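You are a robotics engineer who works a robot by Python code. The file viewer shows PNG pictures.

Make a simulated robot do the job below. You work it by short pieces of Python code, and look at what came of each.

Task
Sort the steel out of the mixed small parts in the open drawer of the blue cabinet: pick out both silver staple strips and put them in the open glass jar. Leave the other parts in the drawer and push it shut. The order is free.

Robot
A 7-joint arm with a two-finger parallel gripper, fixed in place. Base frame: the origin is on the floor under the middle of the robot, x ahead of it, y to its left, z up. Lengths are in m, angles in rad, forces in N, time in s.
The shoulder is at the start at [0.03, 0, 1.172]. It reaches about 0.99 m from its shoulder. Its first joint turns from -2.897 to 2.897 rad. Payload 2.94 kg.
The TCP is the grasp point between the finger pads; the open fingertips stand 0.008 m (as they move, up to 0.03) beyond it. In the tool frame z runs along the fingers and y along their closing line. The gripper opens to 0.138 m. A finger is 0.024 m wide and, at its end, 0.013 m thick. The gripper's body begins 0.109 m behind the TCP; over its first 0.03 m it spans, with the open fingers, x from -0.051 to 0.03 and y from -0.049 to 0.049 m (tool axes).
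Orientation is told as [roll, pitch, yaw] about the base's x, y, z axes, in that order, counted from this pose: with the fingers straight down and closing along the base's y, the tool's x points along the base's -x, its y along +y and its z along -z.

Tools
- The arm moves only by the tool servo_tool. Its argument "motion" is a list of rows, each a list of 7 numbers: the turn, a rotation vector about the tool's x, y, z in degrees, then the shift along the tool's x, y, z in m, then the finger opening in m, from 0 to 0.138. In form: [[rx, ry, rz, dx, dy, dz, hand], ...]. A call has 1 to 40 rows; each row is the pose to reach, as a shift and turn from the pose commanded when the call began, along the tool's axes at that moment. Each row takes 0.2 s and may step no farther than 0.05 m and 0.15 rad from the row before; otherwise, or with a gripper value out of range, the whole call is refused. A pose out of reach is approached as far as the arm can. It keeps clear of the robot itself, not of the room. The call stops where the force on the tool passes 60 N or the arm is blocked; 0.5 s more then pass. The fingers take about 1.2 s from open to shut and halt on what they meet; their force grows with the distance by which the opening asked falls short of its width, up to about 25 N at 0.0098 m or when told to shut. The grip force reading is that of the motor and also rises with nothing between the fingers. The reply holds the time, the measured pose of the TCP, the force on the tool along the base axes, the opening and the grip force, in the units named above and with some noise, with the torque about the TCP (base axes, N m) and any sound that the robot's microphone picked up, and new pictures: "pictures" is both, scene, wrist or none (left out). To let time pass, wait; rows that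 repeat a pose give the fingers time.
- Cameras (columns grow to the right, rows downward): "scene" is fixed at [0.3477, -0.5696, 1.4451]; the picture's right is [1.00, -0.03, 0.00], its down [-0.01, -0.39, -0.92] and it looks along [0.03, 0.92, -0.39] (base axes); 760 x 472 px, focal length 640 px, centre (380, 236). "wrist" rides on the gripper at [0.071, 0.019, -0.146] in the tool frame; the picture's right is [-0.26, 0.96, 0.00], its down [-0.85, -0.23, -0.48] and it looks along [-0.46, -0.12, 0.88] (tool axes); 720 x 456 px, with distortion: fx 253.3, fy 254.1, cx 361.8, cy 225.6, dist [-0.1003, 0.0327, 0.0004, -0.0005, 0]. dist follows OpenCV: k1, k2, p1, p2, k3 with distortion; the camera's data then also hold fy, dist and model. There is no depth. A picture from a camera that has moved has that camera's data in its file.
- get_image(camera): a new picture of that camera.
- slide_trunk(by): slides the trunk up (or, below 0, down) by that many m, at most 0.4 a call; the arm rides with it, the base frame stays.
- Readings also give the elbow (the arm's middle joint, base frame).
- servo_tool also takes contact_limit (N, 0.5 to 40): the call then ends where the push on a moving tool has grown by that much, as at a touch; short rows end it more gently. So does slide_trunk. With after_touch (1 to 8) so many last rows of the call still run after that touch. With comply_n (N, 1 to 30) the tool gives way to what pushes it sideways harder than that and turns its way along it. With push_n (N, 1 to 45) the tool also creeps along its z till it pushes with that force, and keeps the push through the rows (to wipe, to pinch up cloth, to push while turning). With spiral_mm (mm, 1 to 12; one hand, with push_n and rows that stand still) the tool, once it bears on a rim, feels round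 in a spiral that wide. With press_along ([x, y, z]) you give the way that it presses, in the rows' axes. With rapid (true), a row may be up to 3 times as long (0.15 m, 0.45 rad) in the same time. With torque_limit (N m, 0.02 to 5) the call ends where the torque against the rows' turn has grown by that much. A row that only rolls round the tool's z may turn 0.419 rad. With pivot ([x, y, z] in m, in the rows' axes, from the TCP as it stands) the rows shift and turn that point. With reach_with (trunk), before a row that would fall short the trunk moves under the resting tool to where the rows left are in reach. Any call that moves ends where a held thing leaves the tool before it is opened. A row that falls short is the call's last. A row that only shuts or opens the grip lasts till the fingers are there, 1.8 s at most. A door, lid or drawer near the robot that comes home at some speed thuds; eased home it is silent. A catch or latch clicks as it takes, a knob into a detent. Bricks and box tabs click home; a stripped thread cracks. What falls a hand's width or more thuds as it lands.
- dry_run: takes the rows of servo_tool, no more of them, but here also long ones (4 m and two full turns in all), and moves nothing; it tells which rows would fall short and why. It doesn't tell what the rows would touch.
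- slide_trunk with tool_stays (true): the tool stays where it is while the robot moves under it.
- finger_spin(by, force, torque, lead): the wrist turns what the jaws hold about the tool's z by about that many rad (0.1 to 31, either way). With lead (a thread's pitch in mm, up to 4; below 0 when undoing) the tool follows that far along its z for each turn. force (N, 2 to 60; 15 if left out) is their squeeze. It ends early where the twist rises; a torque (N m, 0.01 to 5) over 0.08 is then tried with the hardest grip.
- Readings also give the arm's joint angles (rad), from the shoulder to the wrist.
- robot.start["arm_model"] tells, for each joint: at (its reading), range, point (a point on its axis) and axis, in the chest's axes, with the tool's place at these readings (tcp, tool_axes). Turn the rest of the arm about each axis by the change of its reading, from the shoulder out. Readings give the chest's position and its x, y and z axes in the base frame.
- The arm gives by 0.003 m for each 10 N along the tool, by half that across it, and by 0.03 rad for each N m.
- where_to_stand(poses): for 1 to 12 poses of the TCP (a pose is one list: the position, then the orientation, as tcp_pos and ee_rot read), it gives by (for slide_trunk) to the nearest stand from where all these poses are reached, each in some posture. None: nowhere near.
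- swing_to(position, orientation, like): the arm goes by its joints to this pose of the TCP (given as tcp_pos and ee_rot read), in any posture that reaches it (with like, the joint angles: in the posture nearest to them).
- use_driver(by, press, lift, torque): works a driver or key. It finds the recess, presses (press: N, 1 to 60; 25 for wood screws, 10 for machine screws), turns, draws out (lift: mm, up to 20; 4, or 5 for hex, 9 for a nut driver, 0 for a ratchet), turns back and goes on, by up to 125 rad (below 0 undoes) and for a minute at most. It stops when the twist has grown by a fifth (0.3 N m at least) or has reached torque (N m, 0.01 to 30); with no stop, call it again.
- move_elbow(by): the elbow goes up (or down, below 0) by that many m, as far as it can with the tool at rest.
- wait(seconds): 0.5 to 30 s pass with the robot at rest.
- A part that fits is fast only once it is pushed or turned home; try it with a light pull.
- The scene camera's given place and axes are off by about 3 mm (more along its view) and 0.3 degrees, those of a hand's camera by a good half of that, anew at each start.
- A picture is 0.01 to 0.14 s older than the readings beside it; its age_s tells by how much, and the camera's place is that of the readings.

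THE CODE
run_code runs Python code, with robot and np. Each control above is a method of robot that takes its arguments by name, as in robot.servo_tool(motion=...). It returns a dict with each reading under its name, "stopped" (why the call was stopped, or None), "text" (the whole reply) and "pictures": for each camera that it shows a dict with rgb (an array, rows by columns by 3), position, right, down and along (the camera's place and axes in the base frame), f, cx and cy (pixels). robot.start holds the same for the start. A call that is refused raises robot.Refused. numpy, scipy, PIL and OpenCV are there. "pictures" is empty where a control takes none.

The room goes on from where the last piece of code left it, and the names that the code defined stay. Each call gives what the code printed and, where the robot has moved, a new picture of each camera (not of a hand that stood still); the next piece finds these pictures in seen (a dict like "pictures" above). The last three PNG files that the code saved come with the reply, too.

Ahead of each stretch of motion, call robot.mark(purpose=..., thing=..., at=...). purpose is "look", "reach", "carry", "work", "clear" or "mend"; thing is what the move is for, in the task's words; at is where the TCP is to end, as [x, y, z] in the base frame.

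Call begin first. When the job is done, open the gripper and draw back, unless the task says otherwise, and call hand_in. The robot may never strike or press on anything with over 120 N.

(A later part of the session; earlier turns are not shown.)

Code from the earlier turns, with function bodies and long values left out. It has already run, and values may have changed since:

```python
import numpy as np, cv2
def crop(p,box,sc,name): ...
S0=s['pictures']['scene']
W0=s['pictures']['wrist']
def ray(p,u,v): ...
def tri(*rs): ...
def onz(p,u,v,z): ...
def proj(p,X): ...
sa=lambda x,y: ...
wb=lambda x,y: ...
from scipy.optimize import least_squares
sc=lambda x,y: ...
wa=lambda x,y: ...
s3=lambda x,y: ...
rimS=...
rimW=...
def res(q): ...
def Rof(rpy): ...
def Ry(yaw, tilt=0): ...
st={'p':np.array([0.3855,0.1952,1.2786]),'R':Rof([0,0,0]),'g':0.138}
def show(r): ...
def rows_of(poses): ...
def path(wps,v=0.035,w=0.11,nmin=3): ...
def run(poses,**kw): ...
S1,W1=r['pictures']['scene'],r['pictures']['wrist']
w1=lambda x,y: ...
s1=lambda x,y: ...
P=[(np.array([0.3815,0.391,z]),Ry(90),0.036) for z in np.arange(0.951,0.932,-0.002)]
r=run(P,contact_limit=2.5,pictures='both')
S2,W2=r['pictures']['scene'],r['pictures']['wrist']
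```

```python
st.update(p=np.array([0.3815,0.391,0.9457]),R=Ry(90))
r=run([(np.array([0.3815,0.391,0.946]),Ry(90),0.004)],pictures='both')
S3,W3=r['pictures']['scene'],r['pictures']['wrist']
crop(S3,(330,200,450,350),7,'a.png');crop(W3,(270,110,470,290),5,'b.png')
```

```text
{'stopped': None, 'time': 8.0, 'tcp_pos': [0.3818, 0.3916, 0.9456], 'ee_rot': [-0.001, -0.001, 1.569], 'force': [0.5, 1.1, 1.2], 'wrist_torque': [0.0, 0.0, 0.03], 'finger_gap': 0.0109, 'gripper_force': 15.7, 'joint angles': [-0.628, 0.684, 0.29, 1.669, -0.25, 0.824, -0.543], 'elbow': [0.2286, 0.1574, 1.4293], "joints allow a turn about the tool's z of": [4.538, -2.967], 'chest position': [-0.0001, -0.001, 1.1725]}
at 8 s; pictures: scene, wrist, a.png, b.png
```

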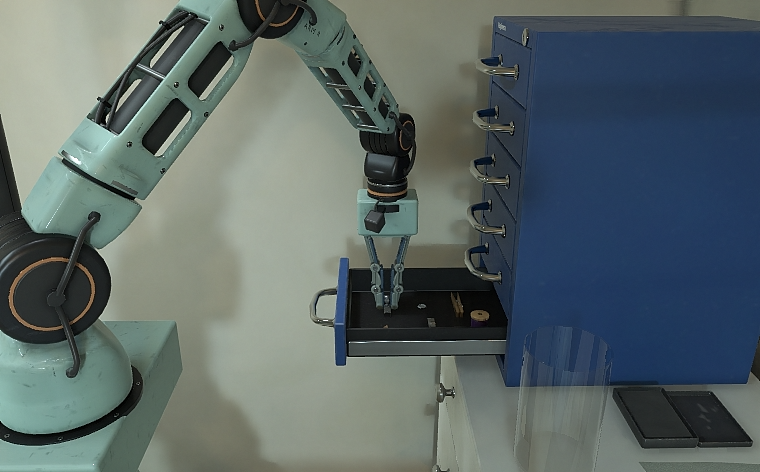

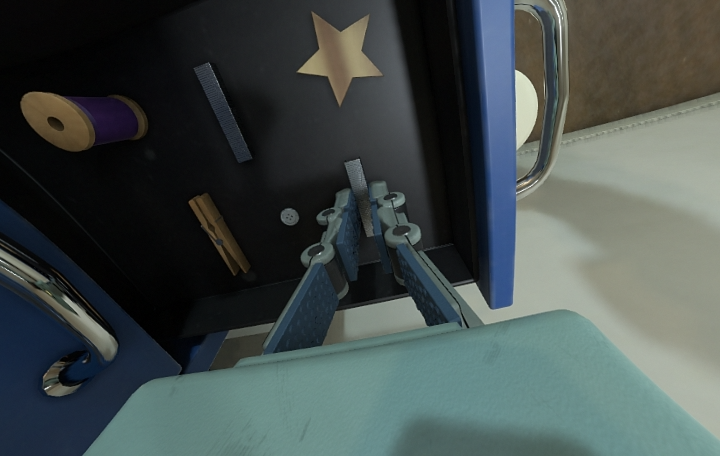

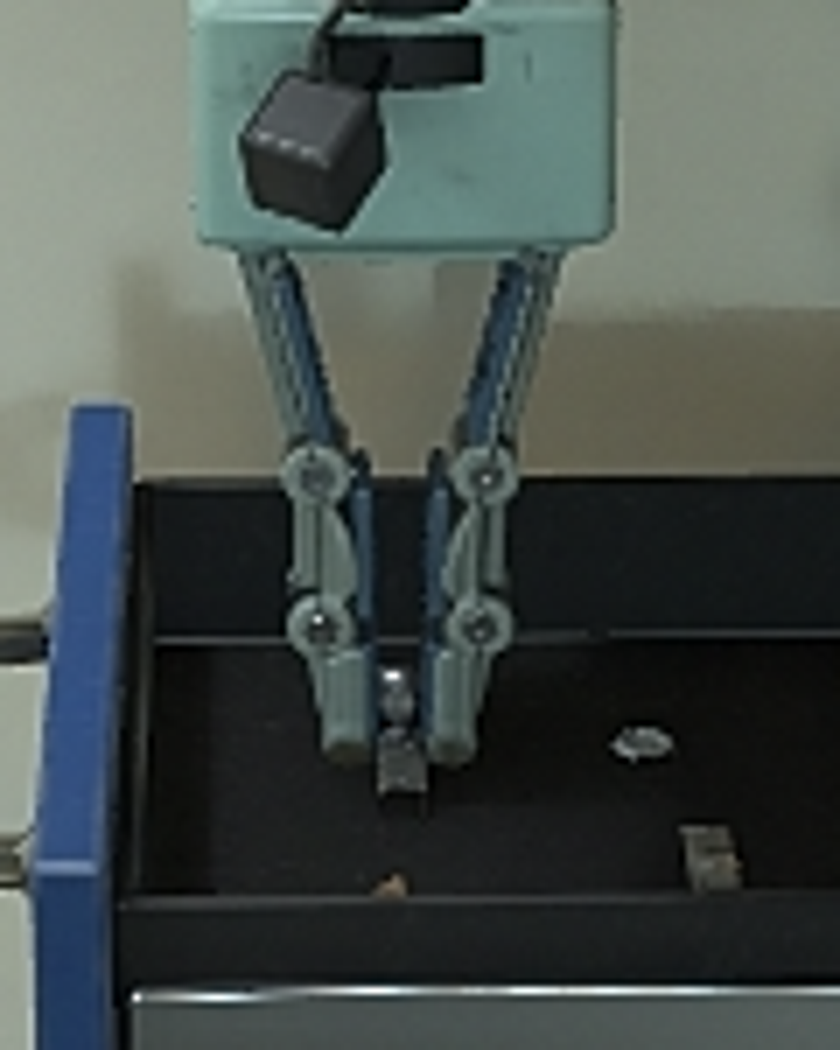

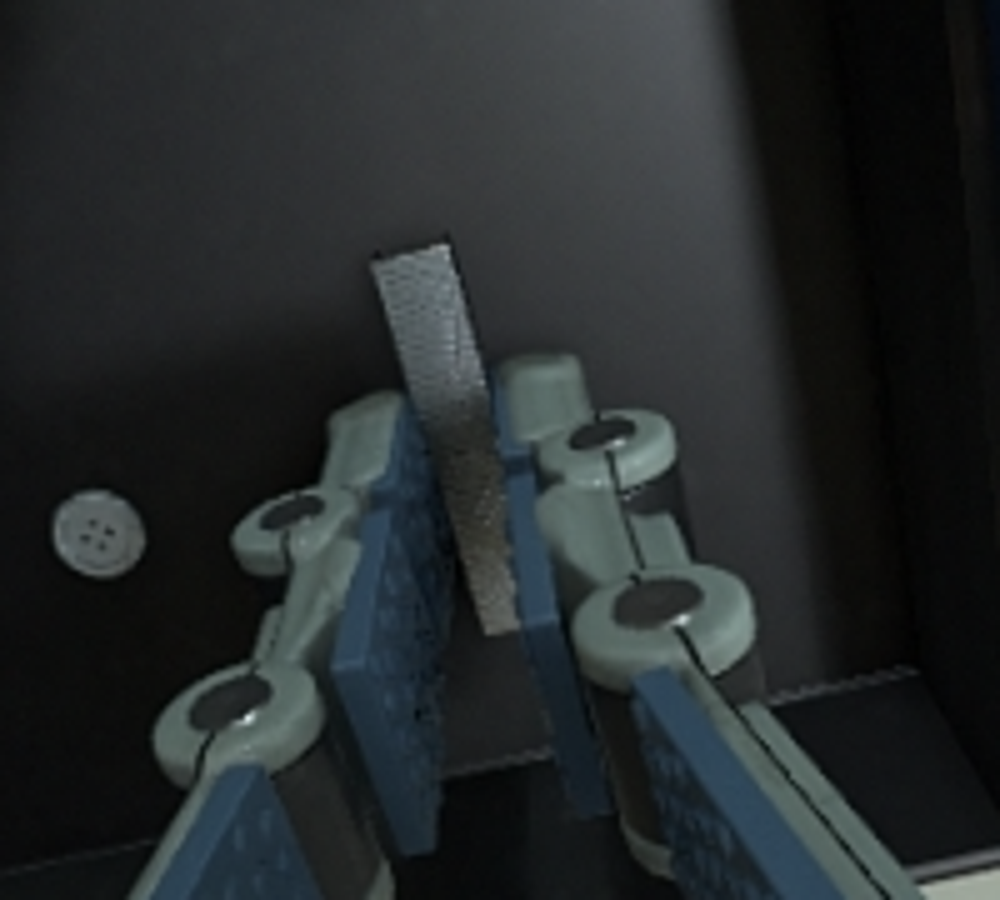

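```python
robot.mark(purpose='carry',thing='first silver staple strip',at=[0.582,0.06,0.95])
g=0.004
P=path([([0.3815,0.388,1.01],Ry(90),g),([0.395,0.27,1.09],Ry(90),g),([0.47,0.11,1.12],Ry(90),g),([0.582,0.060,1.10],Ry(90),g)],v=0.035)
r=run(P,pictures='both')
S4,W4=r['pictures']['scene'],r['pictures']['wrist']
crop(S4,(470,200,680,472),4,'a.png');crop(W4,(240,80,500,330),4,'b.png')
```

```text
{'stopped': None, 'time': 11.8, 'tcp_pos': [0.582, 0.0606, 1.1003], 'ee_rot': [-0.001, 0.001, 1.569], 'force': [-0.7, 0.2, 0.7], 'wrist_torque': [0.0, 0.01, -0.02], 'finger_gap': 0.0109, 'gripper_force': 15.6, 'joint angles': [0.003, 0.548, 0.169, 1.386, -0.094, 1.213, -1.396], 'elbow': [0.249, 0.0051, 1.4633], "joints allow a turn about the tool's z of": [5.061, -2.094], 'chest position': [-0.0002, -0.001, 1.1725]}
at 12 s; pictures: scene, wrist, a.png, b.png
```

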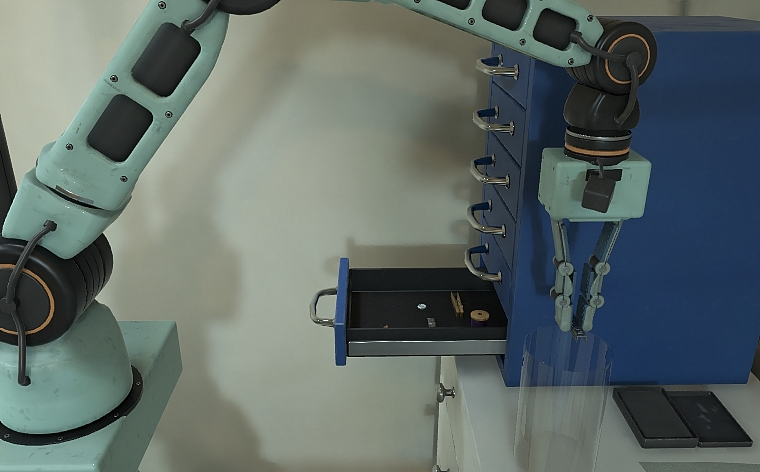

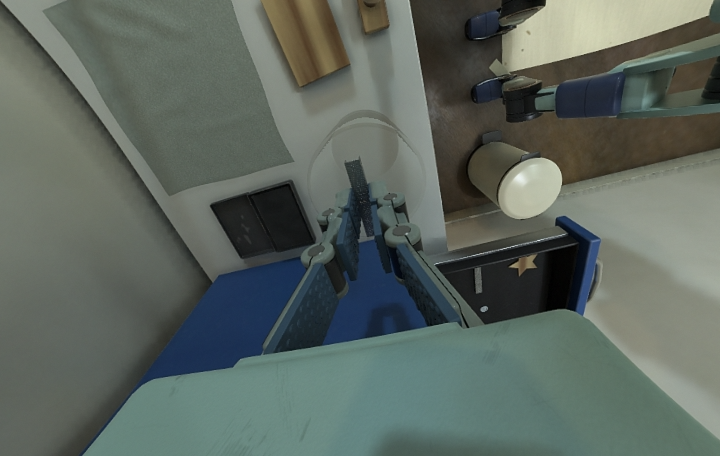

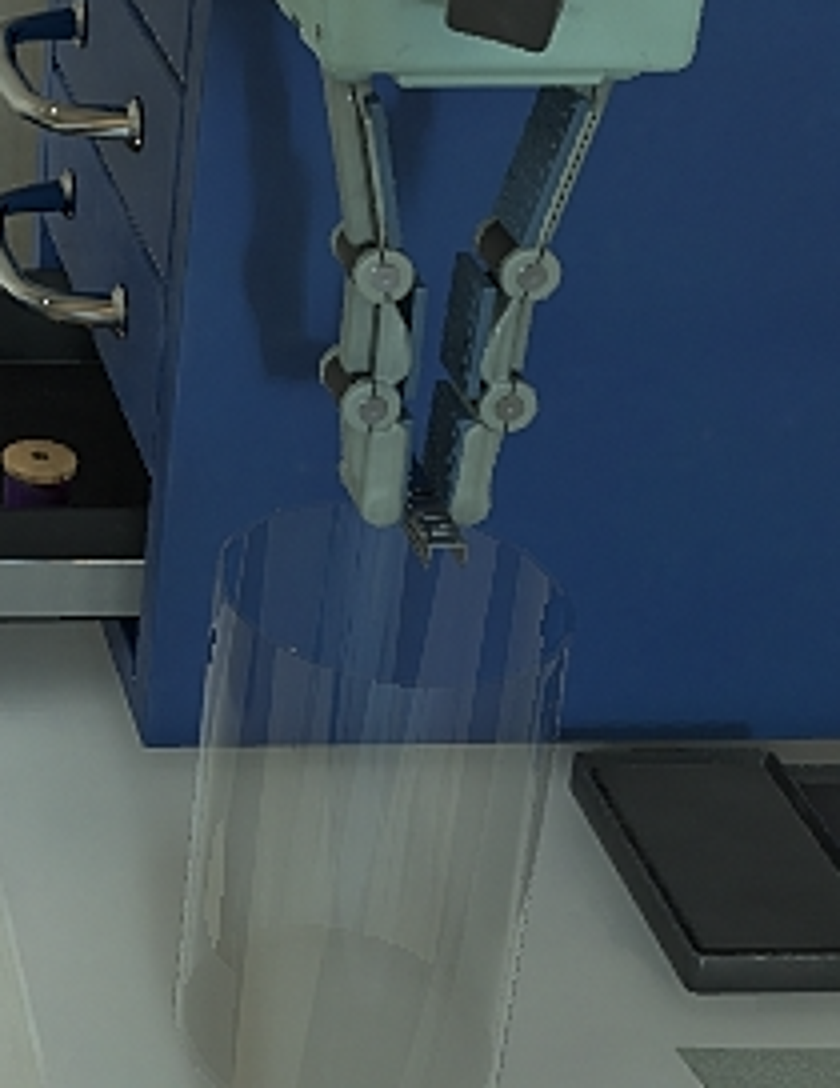

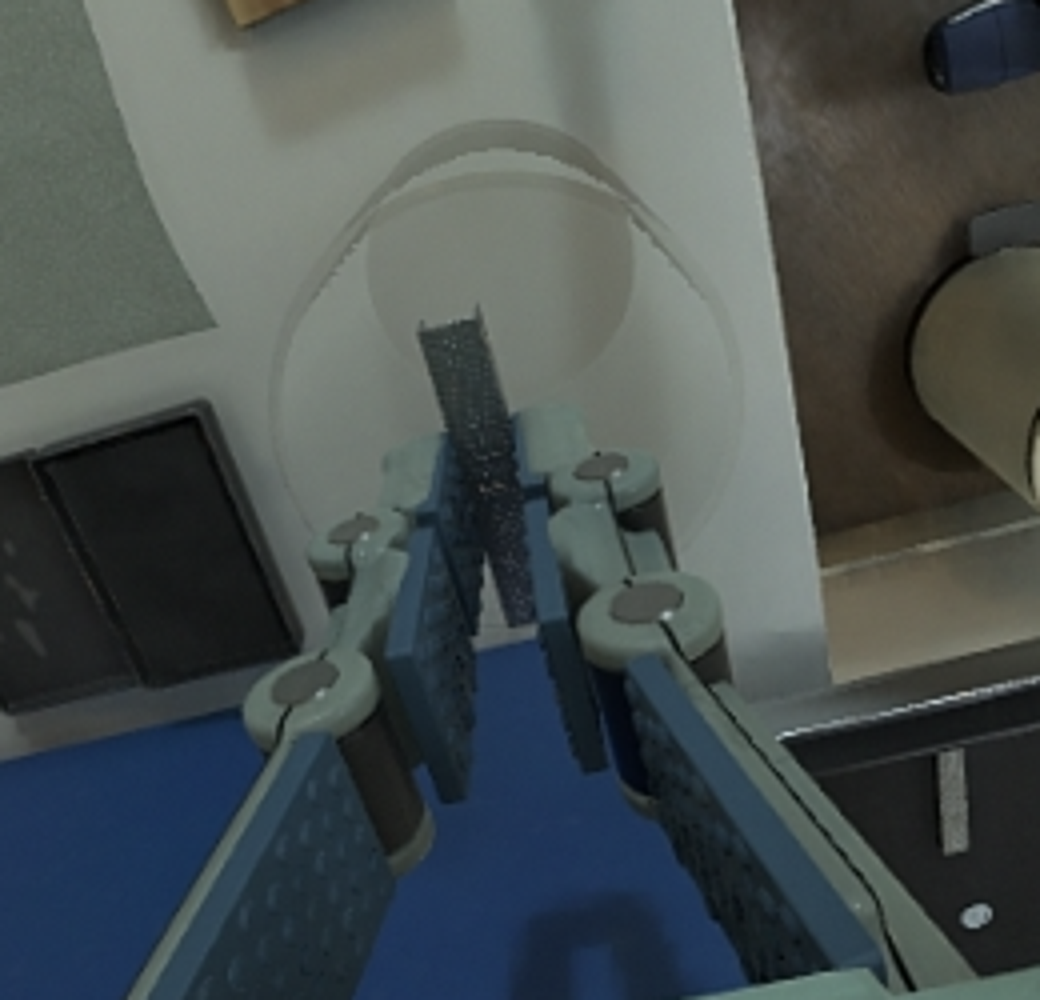

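```python
w4=lambda x,y:(240+x/4-.5,80+y/4-.5)
rim4=[w4(*q) for q in [(270,400),(280,345),(305,280),(380,205),(440,178),(500,170),(560,177),(650,215),(715,290),(740,350),(745,400),(735,470),(700,545),(280,480),(305,545)]]
def res(q,sets):
    r=[]
    for p,L in sets:
        for u,v in L:
            o,d=ray(p,u,v);X=o+d*(q[2]-o[2])/d[2];r.append(np.hypot(X[0]-q[0],X[1]-q[1])-q[3])
    return r
for sets in([(S0,rimS),(W4,rim4)],[(W0,rimW),(W4,rim4)],[(S0,rimS),(W0,rimW),(W4,rim4)]):
    f=least_squares(res,[0.57,0.09,1.0,0.05],args=(sets,));print(f.x.round(4),np.abs(f.fun).max())
for z in(1.035,1.04,1.045):
    f=least_squares(lambda q:res([q[0],q[1],z,q[2]],[(W4,rim4)]),[0.57,0.09,0.05]);print(z,f.x.round(4),np.abs(f.fun).max())
print('strip ends',onz(W4,*w4(450,325),1.072),onz(W4,*w4(535,622),1.072))
# strip B from the low picture
crop(W2,(160,40,300,200),7,'a.png')
```

```text
[0.5787 0.0574 1.0407 0.0498] 0.003980973507901803
[0.5783 0.06   1.0429 0.0496] 0.007344860648843349
[0.5799 0.0591 1.0397 0.0497] 0.007281492233449691
1.035 [0.5777 0.0612 0.0523] 0.001856700332972236
1.04 [0.5773 0.0595 0.051 ] 0.0018121752816776318
1.045 [0.5769 0.0578 0.0498] 0.0017676503387313927
strip ends [0.5793 0.0281 1.072 ] [0.5795 0.0886 1.072 ]
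at 12 s; pictures: a.png
```

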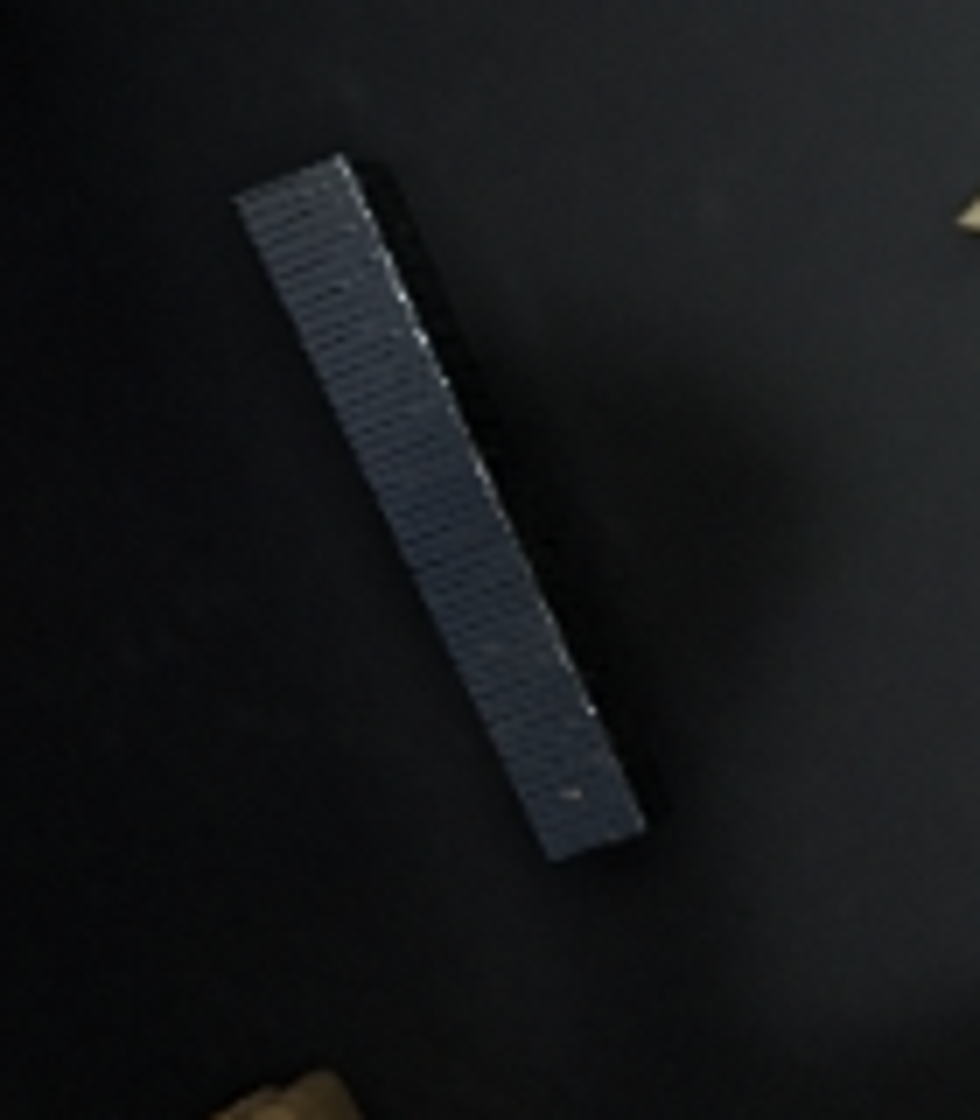

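```python
J=np.array([0.580,0.0605])
robot.mark(purpose='carry',thing='first silver staple strip',at=[*J,0.946])
r=run(path([([*J,1.06],Ry(90),g),([*J,0.946],Ry(90),g)],v=0.018),pictures='both')
S5,W5=r['pictures']['scene'],r['pictures']['wrist']
crop(S5,(470,250,680,472),5,'a.png')
```

```text
{'stopped': None, 'time': 14.3, 'tcp_pos': [0.5788, 0.062, 0.9447], 'ee_rot': [-0.001, -0.001, 1.569], 'force': [0.0, 0.9, 0.3], 'wrist_torque': [-0.01, 0.01, 0.02], 'finger_gap': 0.0109, 'gripper_force': 15.3, 'joint angles': [-0.003, 0.73, 0.154, 1.555, -0.133, 0.866, -1.363], 'elbow': [0.2956, 0.0049, 1.418], "joints allow a turn about the tool's z of": [5.061, -2.269], 'chest position': [-0.0001, -0.001, 1.1725]}
at 14 s; pictures: scene, wrist, a.png
```

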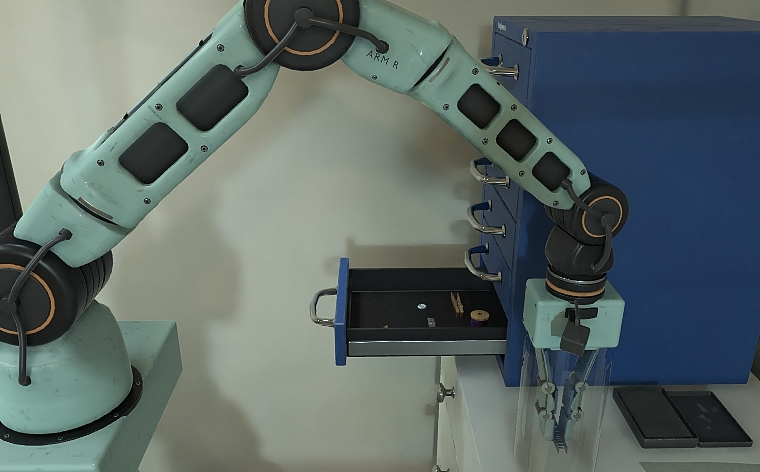

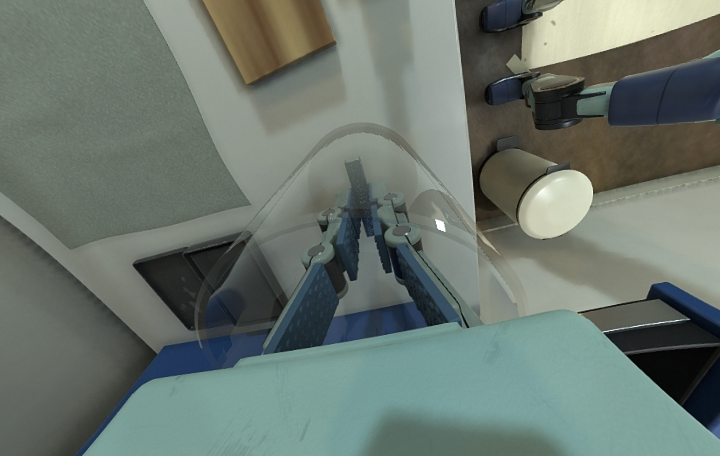

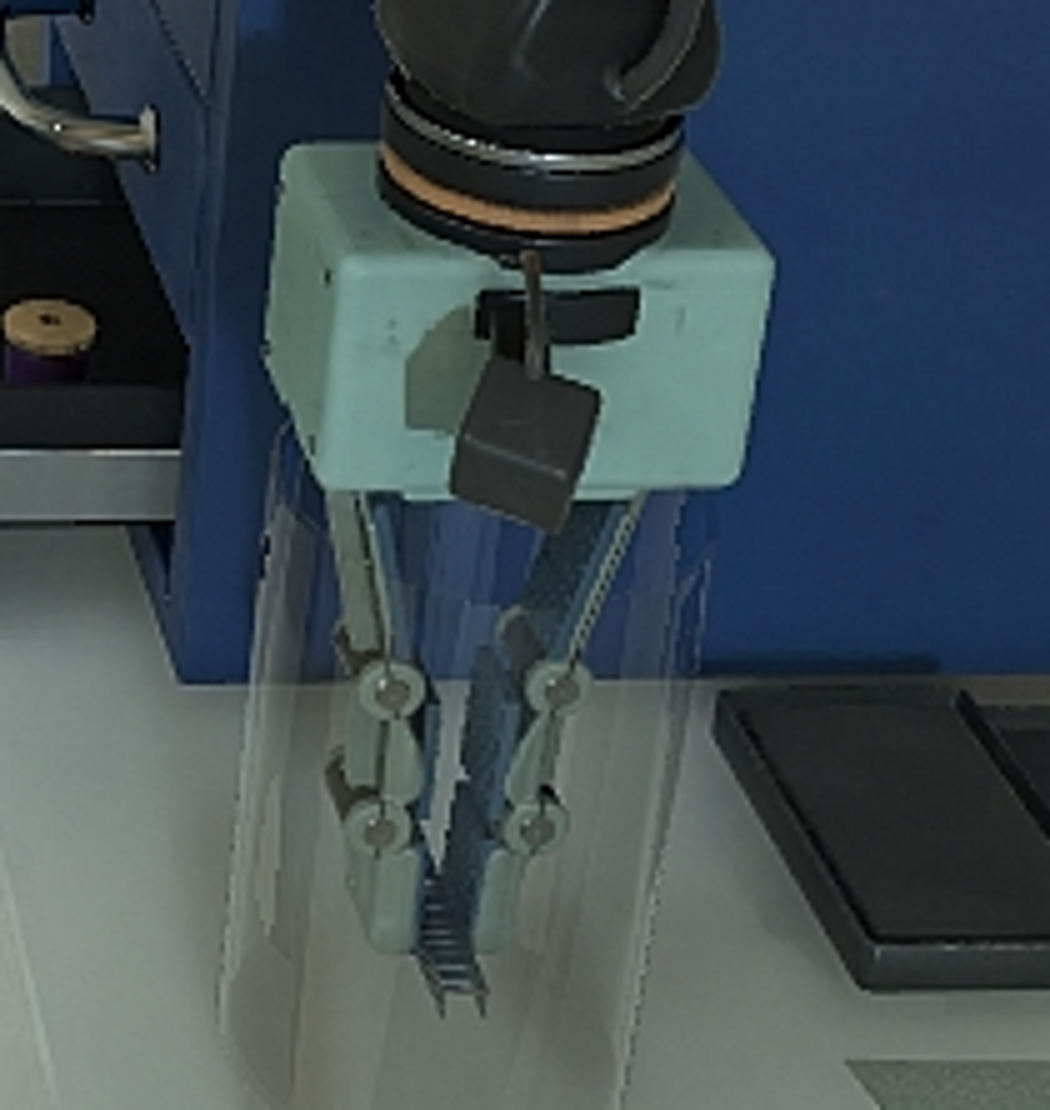

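```python
robot.mark(purpose='clear',thing='first silver staple strip',at=[*J,1.10])
r=run([(st['p'],Ry(90),0.027)],pictures='both')
S6,W6=r['pictures']['scene'],r['pictures']['wrist']
crop(W6,(260,80,460,280),5,'a.png')
w2=lambda x,y:(160+x/7-.5,40+y/7-.5)
wA=lambda x,y:(270+x/5-.5,110+y/5-.5)
for z in(0.918,0.921):
    print('A',onz(W2,*wA(414,253),z),onz(W2,*wA(521,628),z))
    print('B',onz(W2,*w2(288,177),z),onz(W2,*w2(600,845),z))
for q in [(100,143),(125,168),(150,200),(170,228),(184,255)]:
    print(onz(W1,q[0]+3,q[1],1.012))
print(tri(ray(W1,152,287),ray(W2,57,381)),tri(ray(W1,152,287),ray(S0,*sa(934,92))))
```

```text
{'stopped': None, 'time': 14.9, 'tcp_pos': [0.5789, 0.062, 0.9446], 'ee_rot': [-0.001, -0.001, 1.569], 'force': [0.4, -0.2, -0.8], 'mean force': [0.26, 0.08, -0.01], 'wrist_torque': [0.03, -0.02, 0.01], 'finger_gap': 0.0272, 'gripper_force': 0.0, 'joint angles': [-0.005, 0.73, 0.154, 1.555, -0.133, 0.866, -1.363], 'elbow': [0.2956, 0.0049, 1.418], "joints allow a turn about the tool's z of": [5.061, -2.269], 'chest position': [-0.0001, -0.001, 1.1725]}
A [0.3794 0.3577 0.918 ] [0.3796 0.4188 0.918 ]
B [0.4513 0.2765 0.918 ] [0.4508 0.3374 0.918 ]
A [0.379 0.357 0.921] [0.3793 0.4171 0.921 ]
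B [0.4497 0.2773 0.921 ] [0.4493 0.3371 0.921 ]
[0.5134 0.3042 1.012 ]
[0.5091 0.3209 1.012 ]
[0.5071 0.3435 1.012 ]
[0.5064 0.3651 1.012 ]
[0.5099 0.3872 1.012 ]
(array([0.5465, 0.4013, 1.0207]), [0.0005, 0.0005]) (array([0.5534, 0.4047, 1.0138]), [0.0015, 0.0015])
at 15 s; pictures: scene, wrist, a.png
```

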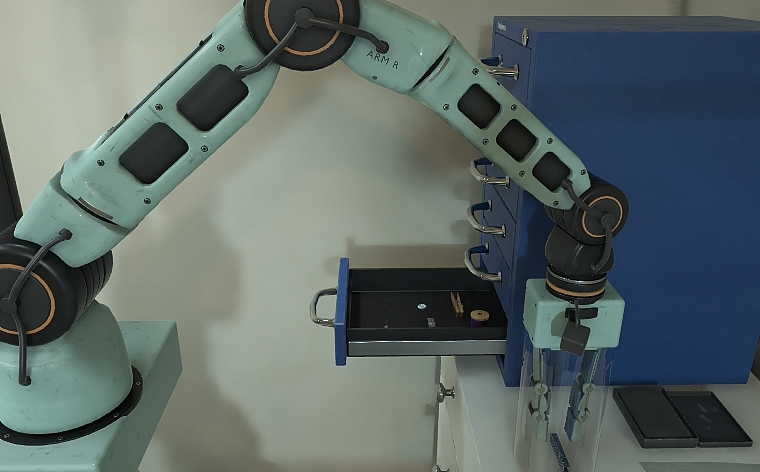

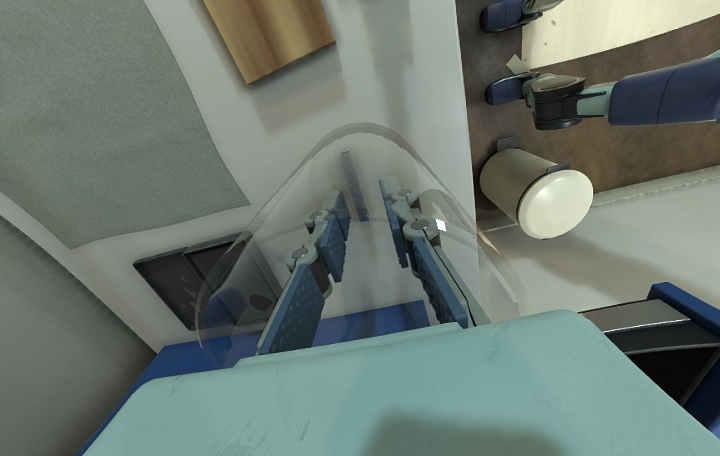

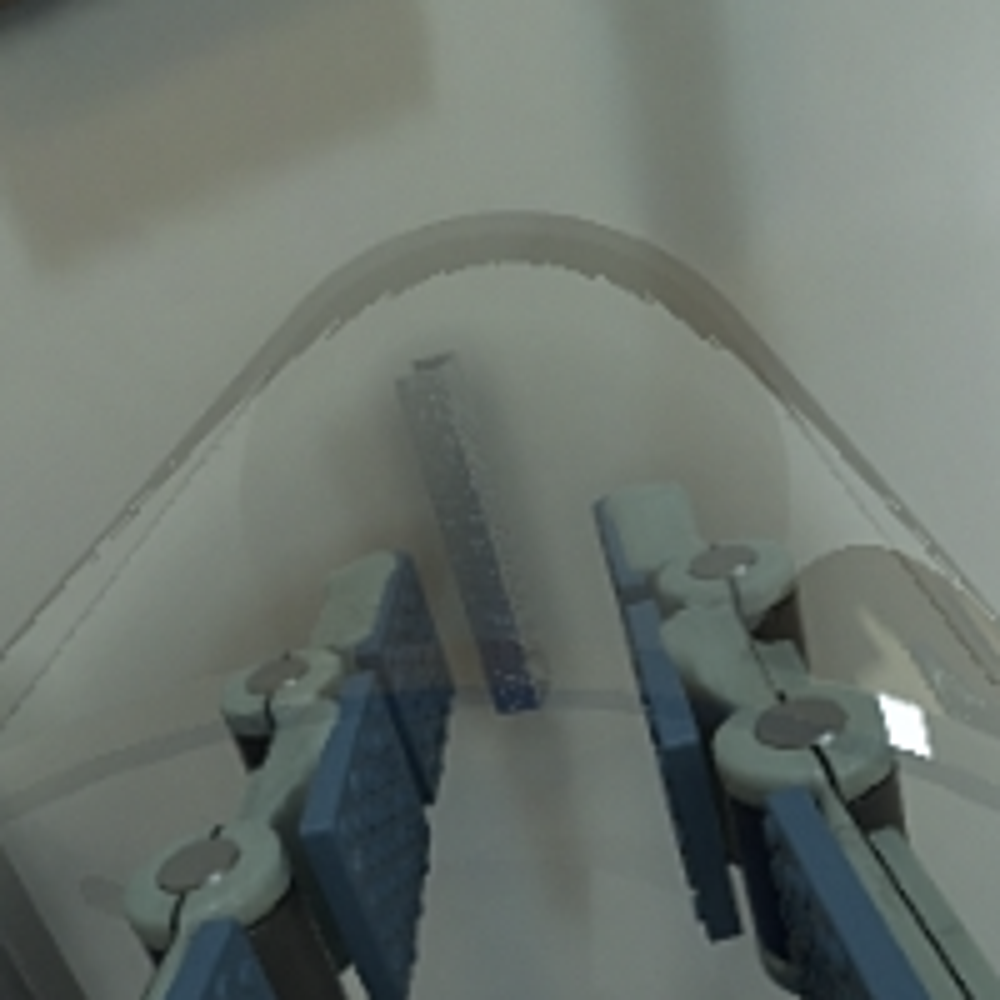

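```python
r=run(path([([*J,1.10],Ry(90),0.027)],v=0.028))
robot.mark(purpose='reach',thing='second silver staple strip',at=[0.450,0.310,0.947])
RB=Ry(90,6)
P=path([([0.50,0.085,1.115],Ry(90,2),0.027),([0.432,0.22,1.08],RB,0.027),([0.443,0.31,1.01],RB,0.027),([0.449,0.31,0.96],RB,0.027)],v=0.033)
r=run(P,pictures='both')
S7,W7=r['pictures']['scene'],r['pictures']['wrist']
crop(S7,(350,110,530,370),4,'a.png');crop(W7,(270,110,470,290),5,'b.png')
```

```text
{'stopped': None, 'time': 17.0, 'tcp_pos': [0.5795, 0.0625, 1.0996], 'ee_rot': [-0.001, -0.001, 1.569], 'force': [0.7, -0.3, 0.9], 'wrist_torque': [0.0, 0.0, -0.03], 'finger_gap': 0.0272, 'gripper_force': 0.1, 'joint angles': [0.016, 0.541, 0.188, 1.401, -0.103, 1.206, -1.388], 'elbow': [0.2439, 0.0032, 1.464], "joints allow a turn about the tool's z of": [5.061, -2.094], 'chest position': [-0.0002, -0.001, 1.1725]}
{'stopped': None, 'time': 20.3, 'tcp_pos': [0.4491, 0.3113, 0.9585], 'ee_rot': [-0.1, -0.002, 1.568], 'force': [0.7, 0.5, -0.3], 'wrist_torque': [-0.01, 0.0, -0.03], 'finger_gap': 0.0272, 'gripper_force': 0.1, 'joint angles': [-0.487, 0.602, 0.241, 1.768, -0.3, 0.728, -0.667], 'elbow': [0.2304, 0.1145, 1.4463], "joints allow a turn about the tool's z of": [4.712, -2.967], 'chest position': [0.0001, -0.0009, 1.1728]}
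at 20 s; pictures: scene, wrist, a.png, b.png
```

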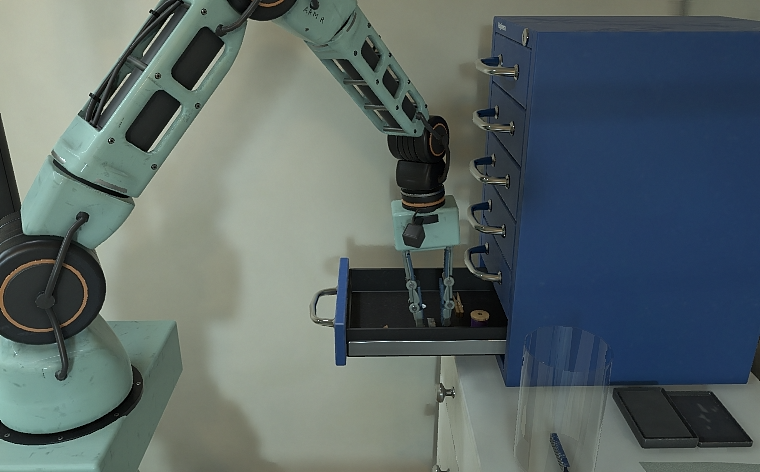

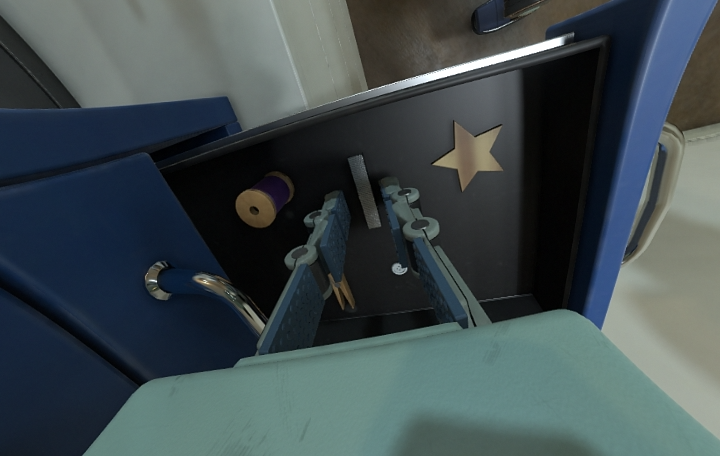

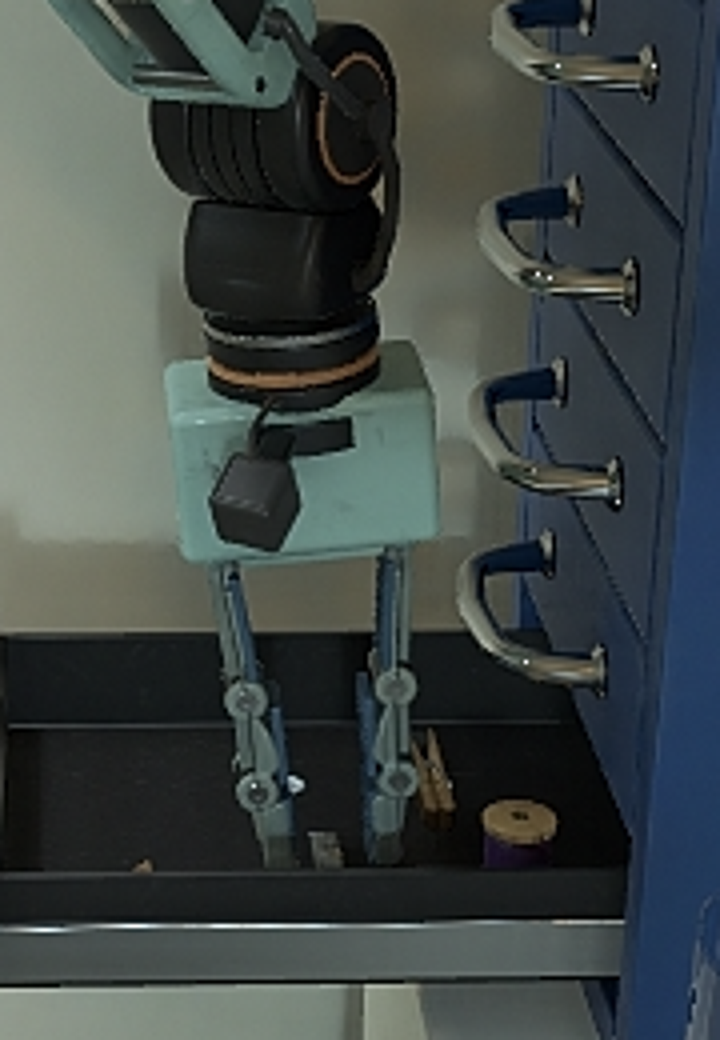

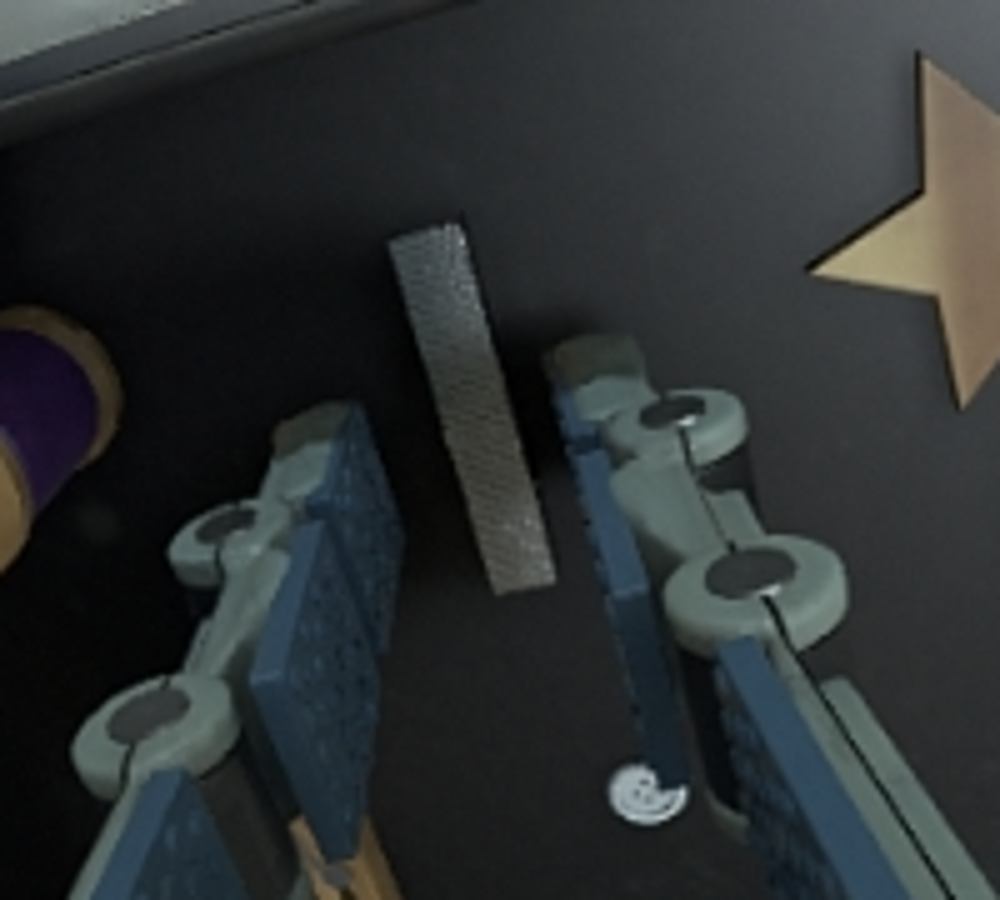

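```python
a,b=onz(W7,*wA(425,232),0.919),onz(W7,*wA(526,589),0.919);print(a,b)
xb=(a[0]+b[0])/2+0.0022-0.0028;print(xb)
assert abs(xb-0.45)<0.003
P=[(np.array([xb,0.3098,z]),RB,0.027) for z in np.arange(0.957,0.940,-0.002)]
r=run(P,contact_limit=2.5)
zc=r['tcp_pos'][2]
assert r['stopped'] and 0.943<zc<0.951
st.update(p=np.array([xb,0.3098,zc]),R=RB)
r=run([(np.array([xb,0.3098,zc-0.0005]),RB,0.004)],pictures='both')
S8,W8=r['pictures']['scene'],r['pictures']['wrist']
crop(S8,(380,230,500,350),8,'a.png');crop(W8,(270,110,470,290),5,'b.png')
```

```text
[0.4482 0.2796 0.919 ] [0.4484 0.3408 0.919 ]
0.4477
time: 22.3
tcp_pos: [0.4467, 0.309, 0.947]
ee_rot: [-0.1, -0.002, 1.568]
force: [0.1, -0.1, 0.2]
wrist_torque: [-0.01, 0.03, 0.03]
finger_gap: 0.0272
gripper_force: 0.0
joint angles: [-0.49, 0.618, 0.234, 1.78, -0.309, 0.7, -0.658]
elbow: [0.2339, 0.1179, 1.4466]
joints allow a turn about the tool's z of: [4.712, -2.967]
trunk travel left (down, up): [-0.393, 0.061]
chest position: [-0.0001, -0.001, 1.1728]
chest axes: [[1.0, 0.0, 0.0], [0.0, 1.0, 0.0], [0.0, 0.0, 1.0]]
stopped in row 8: the force on the tool changed by as much as was asked; the commanded pose now lies on the row's line, as far along as the tool got
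{'stopped': None, 'time': 23.0, 'tcp_pos': [0.4467, 0.3089, 0.947], 'ee_rot': [-0.1, -0.002, 1.568], 'force': [-0.8, -0.8, 0.0], 'wrist_torque': [0.01, 0.0, -0.01], 'finger_gap': 0.0112, 'gripper_force': 15.0, 'joint angles': [-0.49, 0.618, 0.234, 1.78, -0.309, 0.7, -0.658], 'elbow': [0.2338, 0.1202, 1.4457], "joints allow a turn about the tool's z of": [4.712, -2.967], 'chest position': [-0.0001, -0.001, 1.1728]}
at 23 s; pictures: scene, wrist, a.png, b.png
```

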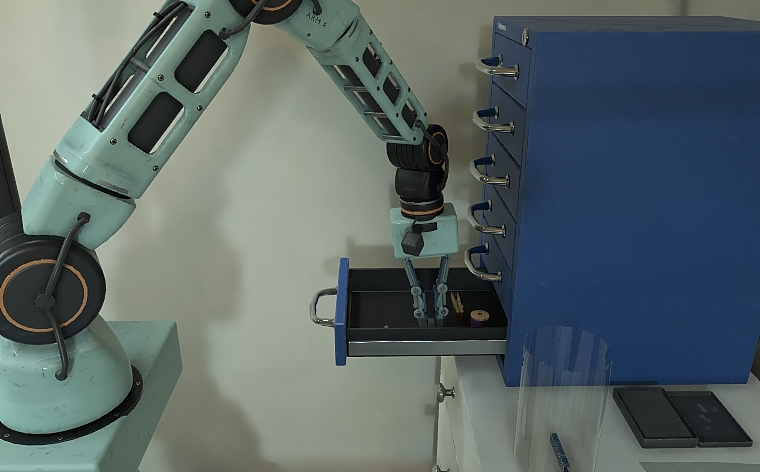

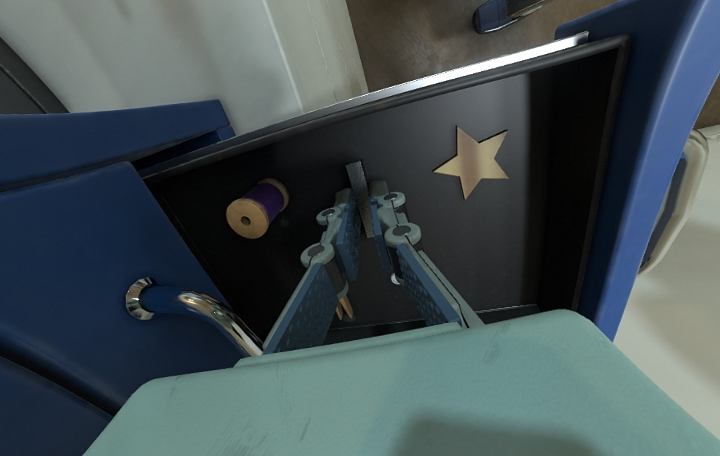

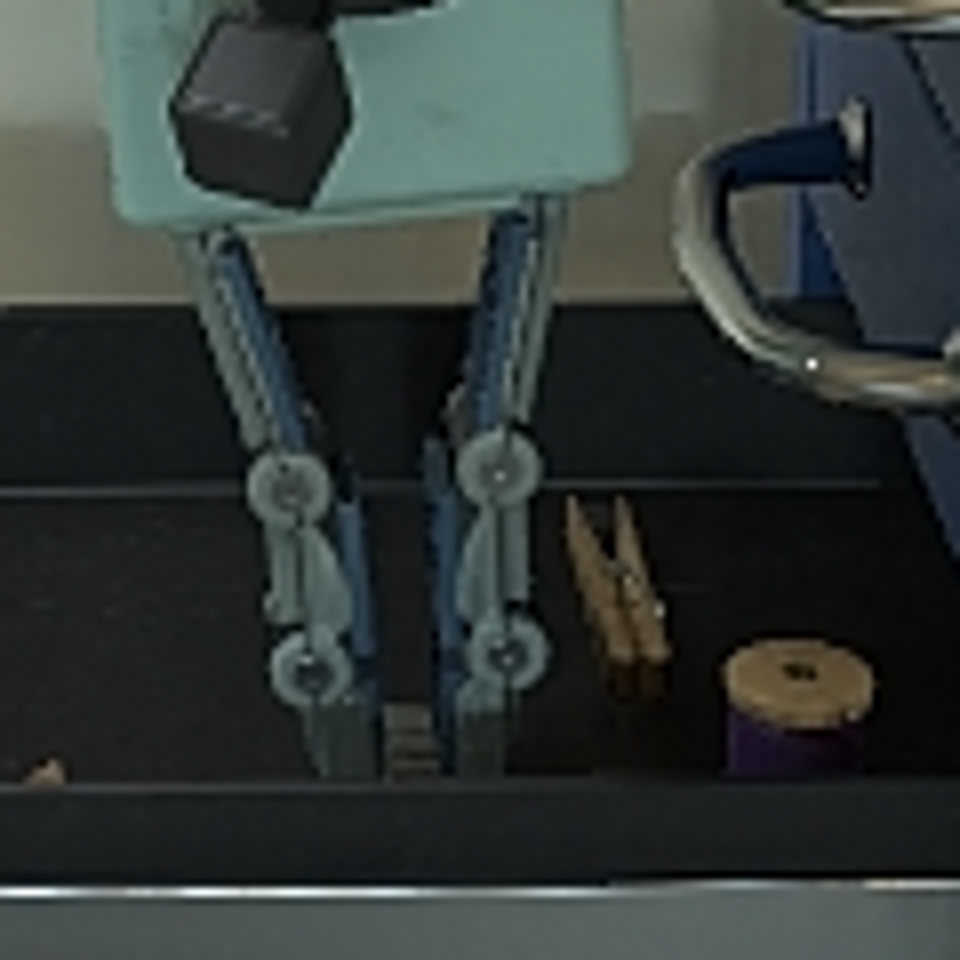

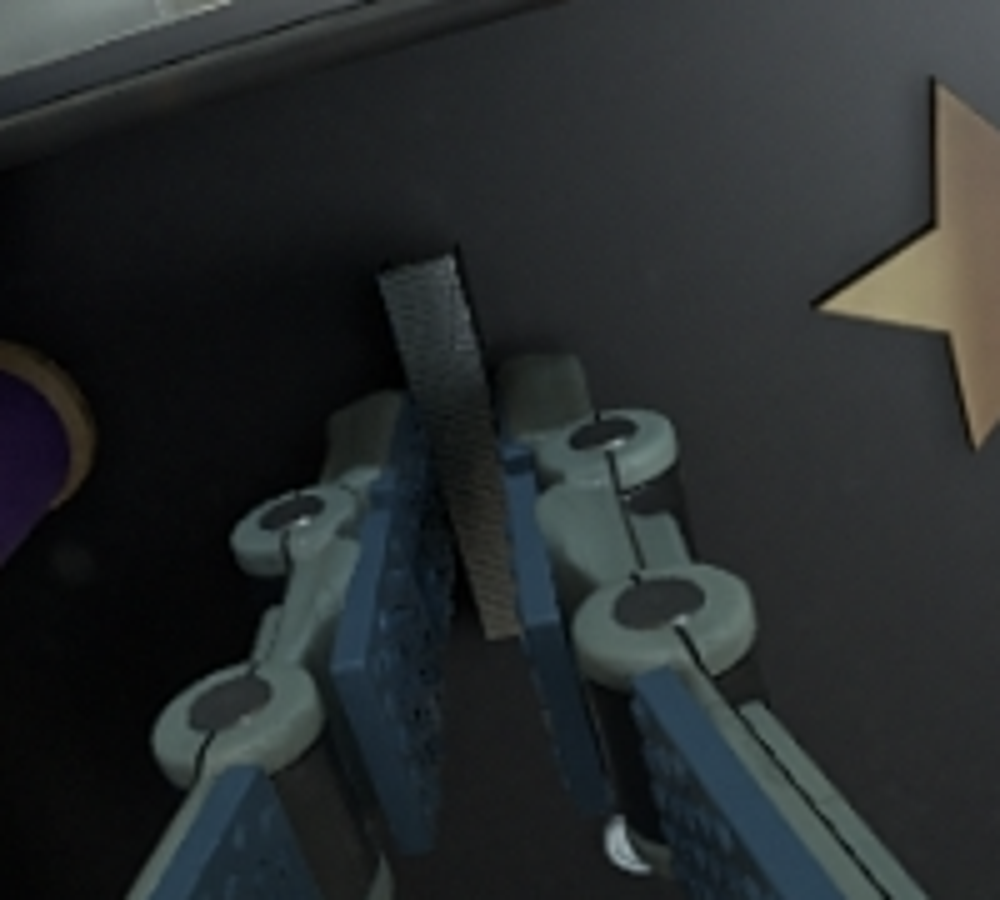

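```python
robot.mark(purpose='carry',thing='second silver staple strip',at=[*J,0.946])
P=path([([0.440,0.308,1.01],RB,g),([0.44,0.22,1.085],Ry(90,5),g),([0.50,0.09,1.118],Ry(90,2),g),([*J,1.095],Ry(90),g)],v=0.033)
r=run(P,pictures='wrist')
crop(r['pictures']['wrist'],(240,80,500,330),4,'a.png')
assert not r['stopped'] and r['finger_gap']>0.009
r=run(path([([*J,0.946],Ry(90),g)],v=0.018),pictures='both')
S9,W9=r['pictures']['scene'],r['pictures']['wrist']
crop(S9,(470,250,680,472),5,'b.png')
```

```text
{'stopped': None, 'time': 26.4, 'tcp_pos': [0.5809, 0.0609, 1.0949], 'ee_rot': [0.0, -0.003, 1.573], 'force': [0.4, -0.2, -0.7], 'wrist_torque': [-0.01, 0.01, -0.02], 'finger_gap': 0.0112, 'gripper_force': 15.3, 'joint angles': [0.012, 0.548, 0.182, 1.403, -0.098, 1.197, -1.395], 'elbow': [0.2457, 0.0022, 1.4629], "joints allow a turn about the tool's z of": [5.061, -2.094], 'chest position': [0.0, -0.001, 1.1728]}
{'stopped': None, 'time': 29.0, 'tcp_pos': [0.579, 0.0604, 0.9463], 'ee_rot': [-0.002, -0.003, 1.573], 'force': [-0.1, 0.4, 0.3], 'wrist_torque': [-0.01, 0.04, 0.02], 'finger_gap': 0.0112, 'gripper_force': 14.6, 'joint angles': [0.003, 0.73, 0.162, 1.553, -0.14, 0.866, -1.363], 'elbow': [0.2938, 0.0037, 1.4192], "joints allow a turn about the tool's z of": [5.061, -2.269], 'chest position': [-0.0001, -0.001, 1.1728]}
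at 29 s; pictures: scene, wrist, a.png, b.png
```

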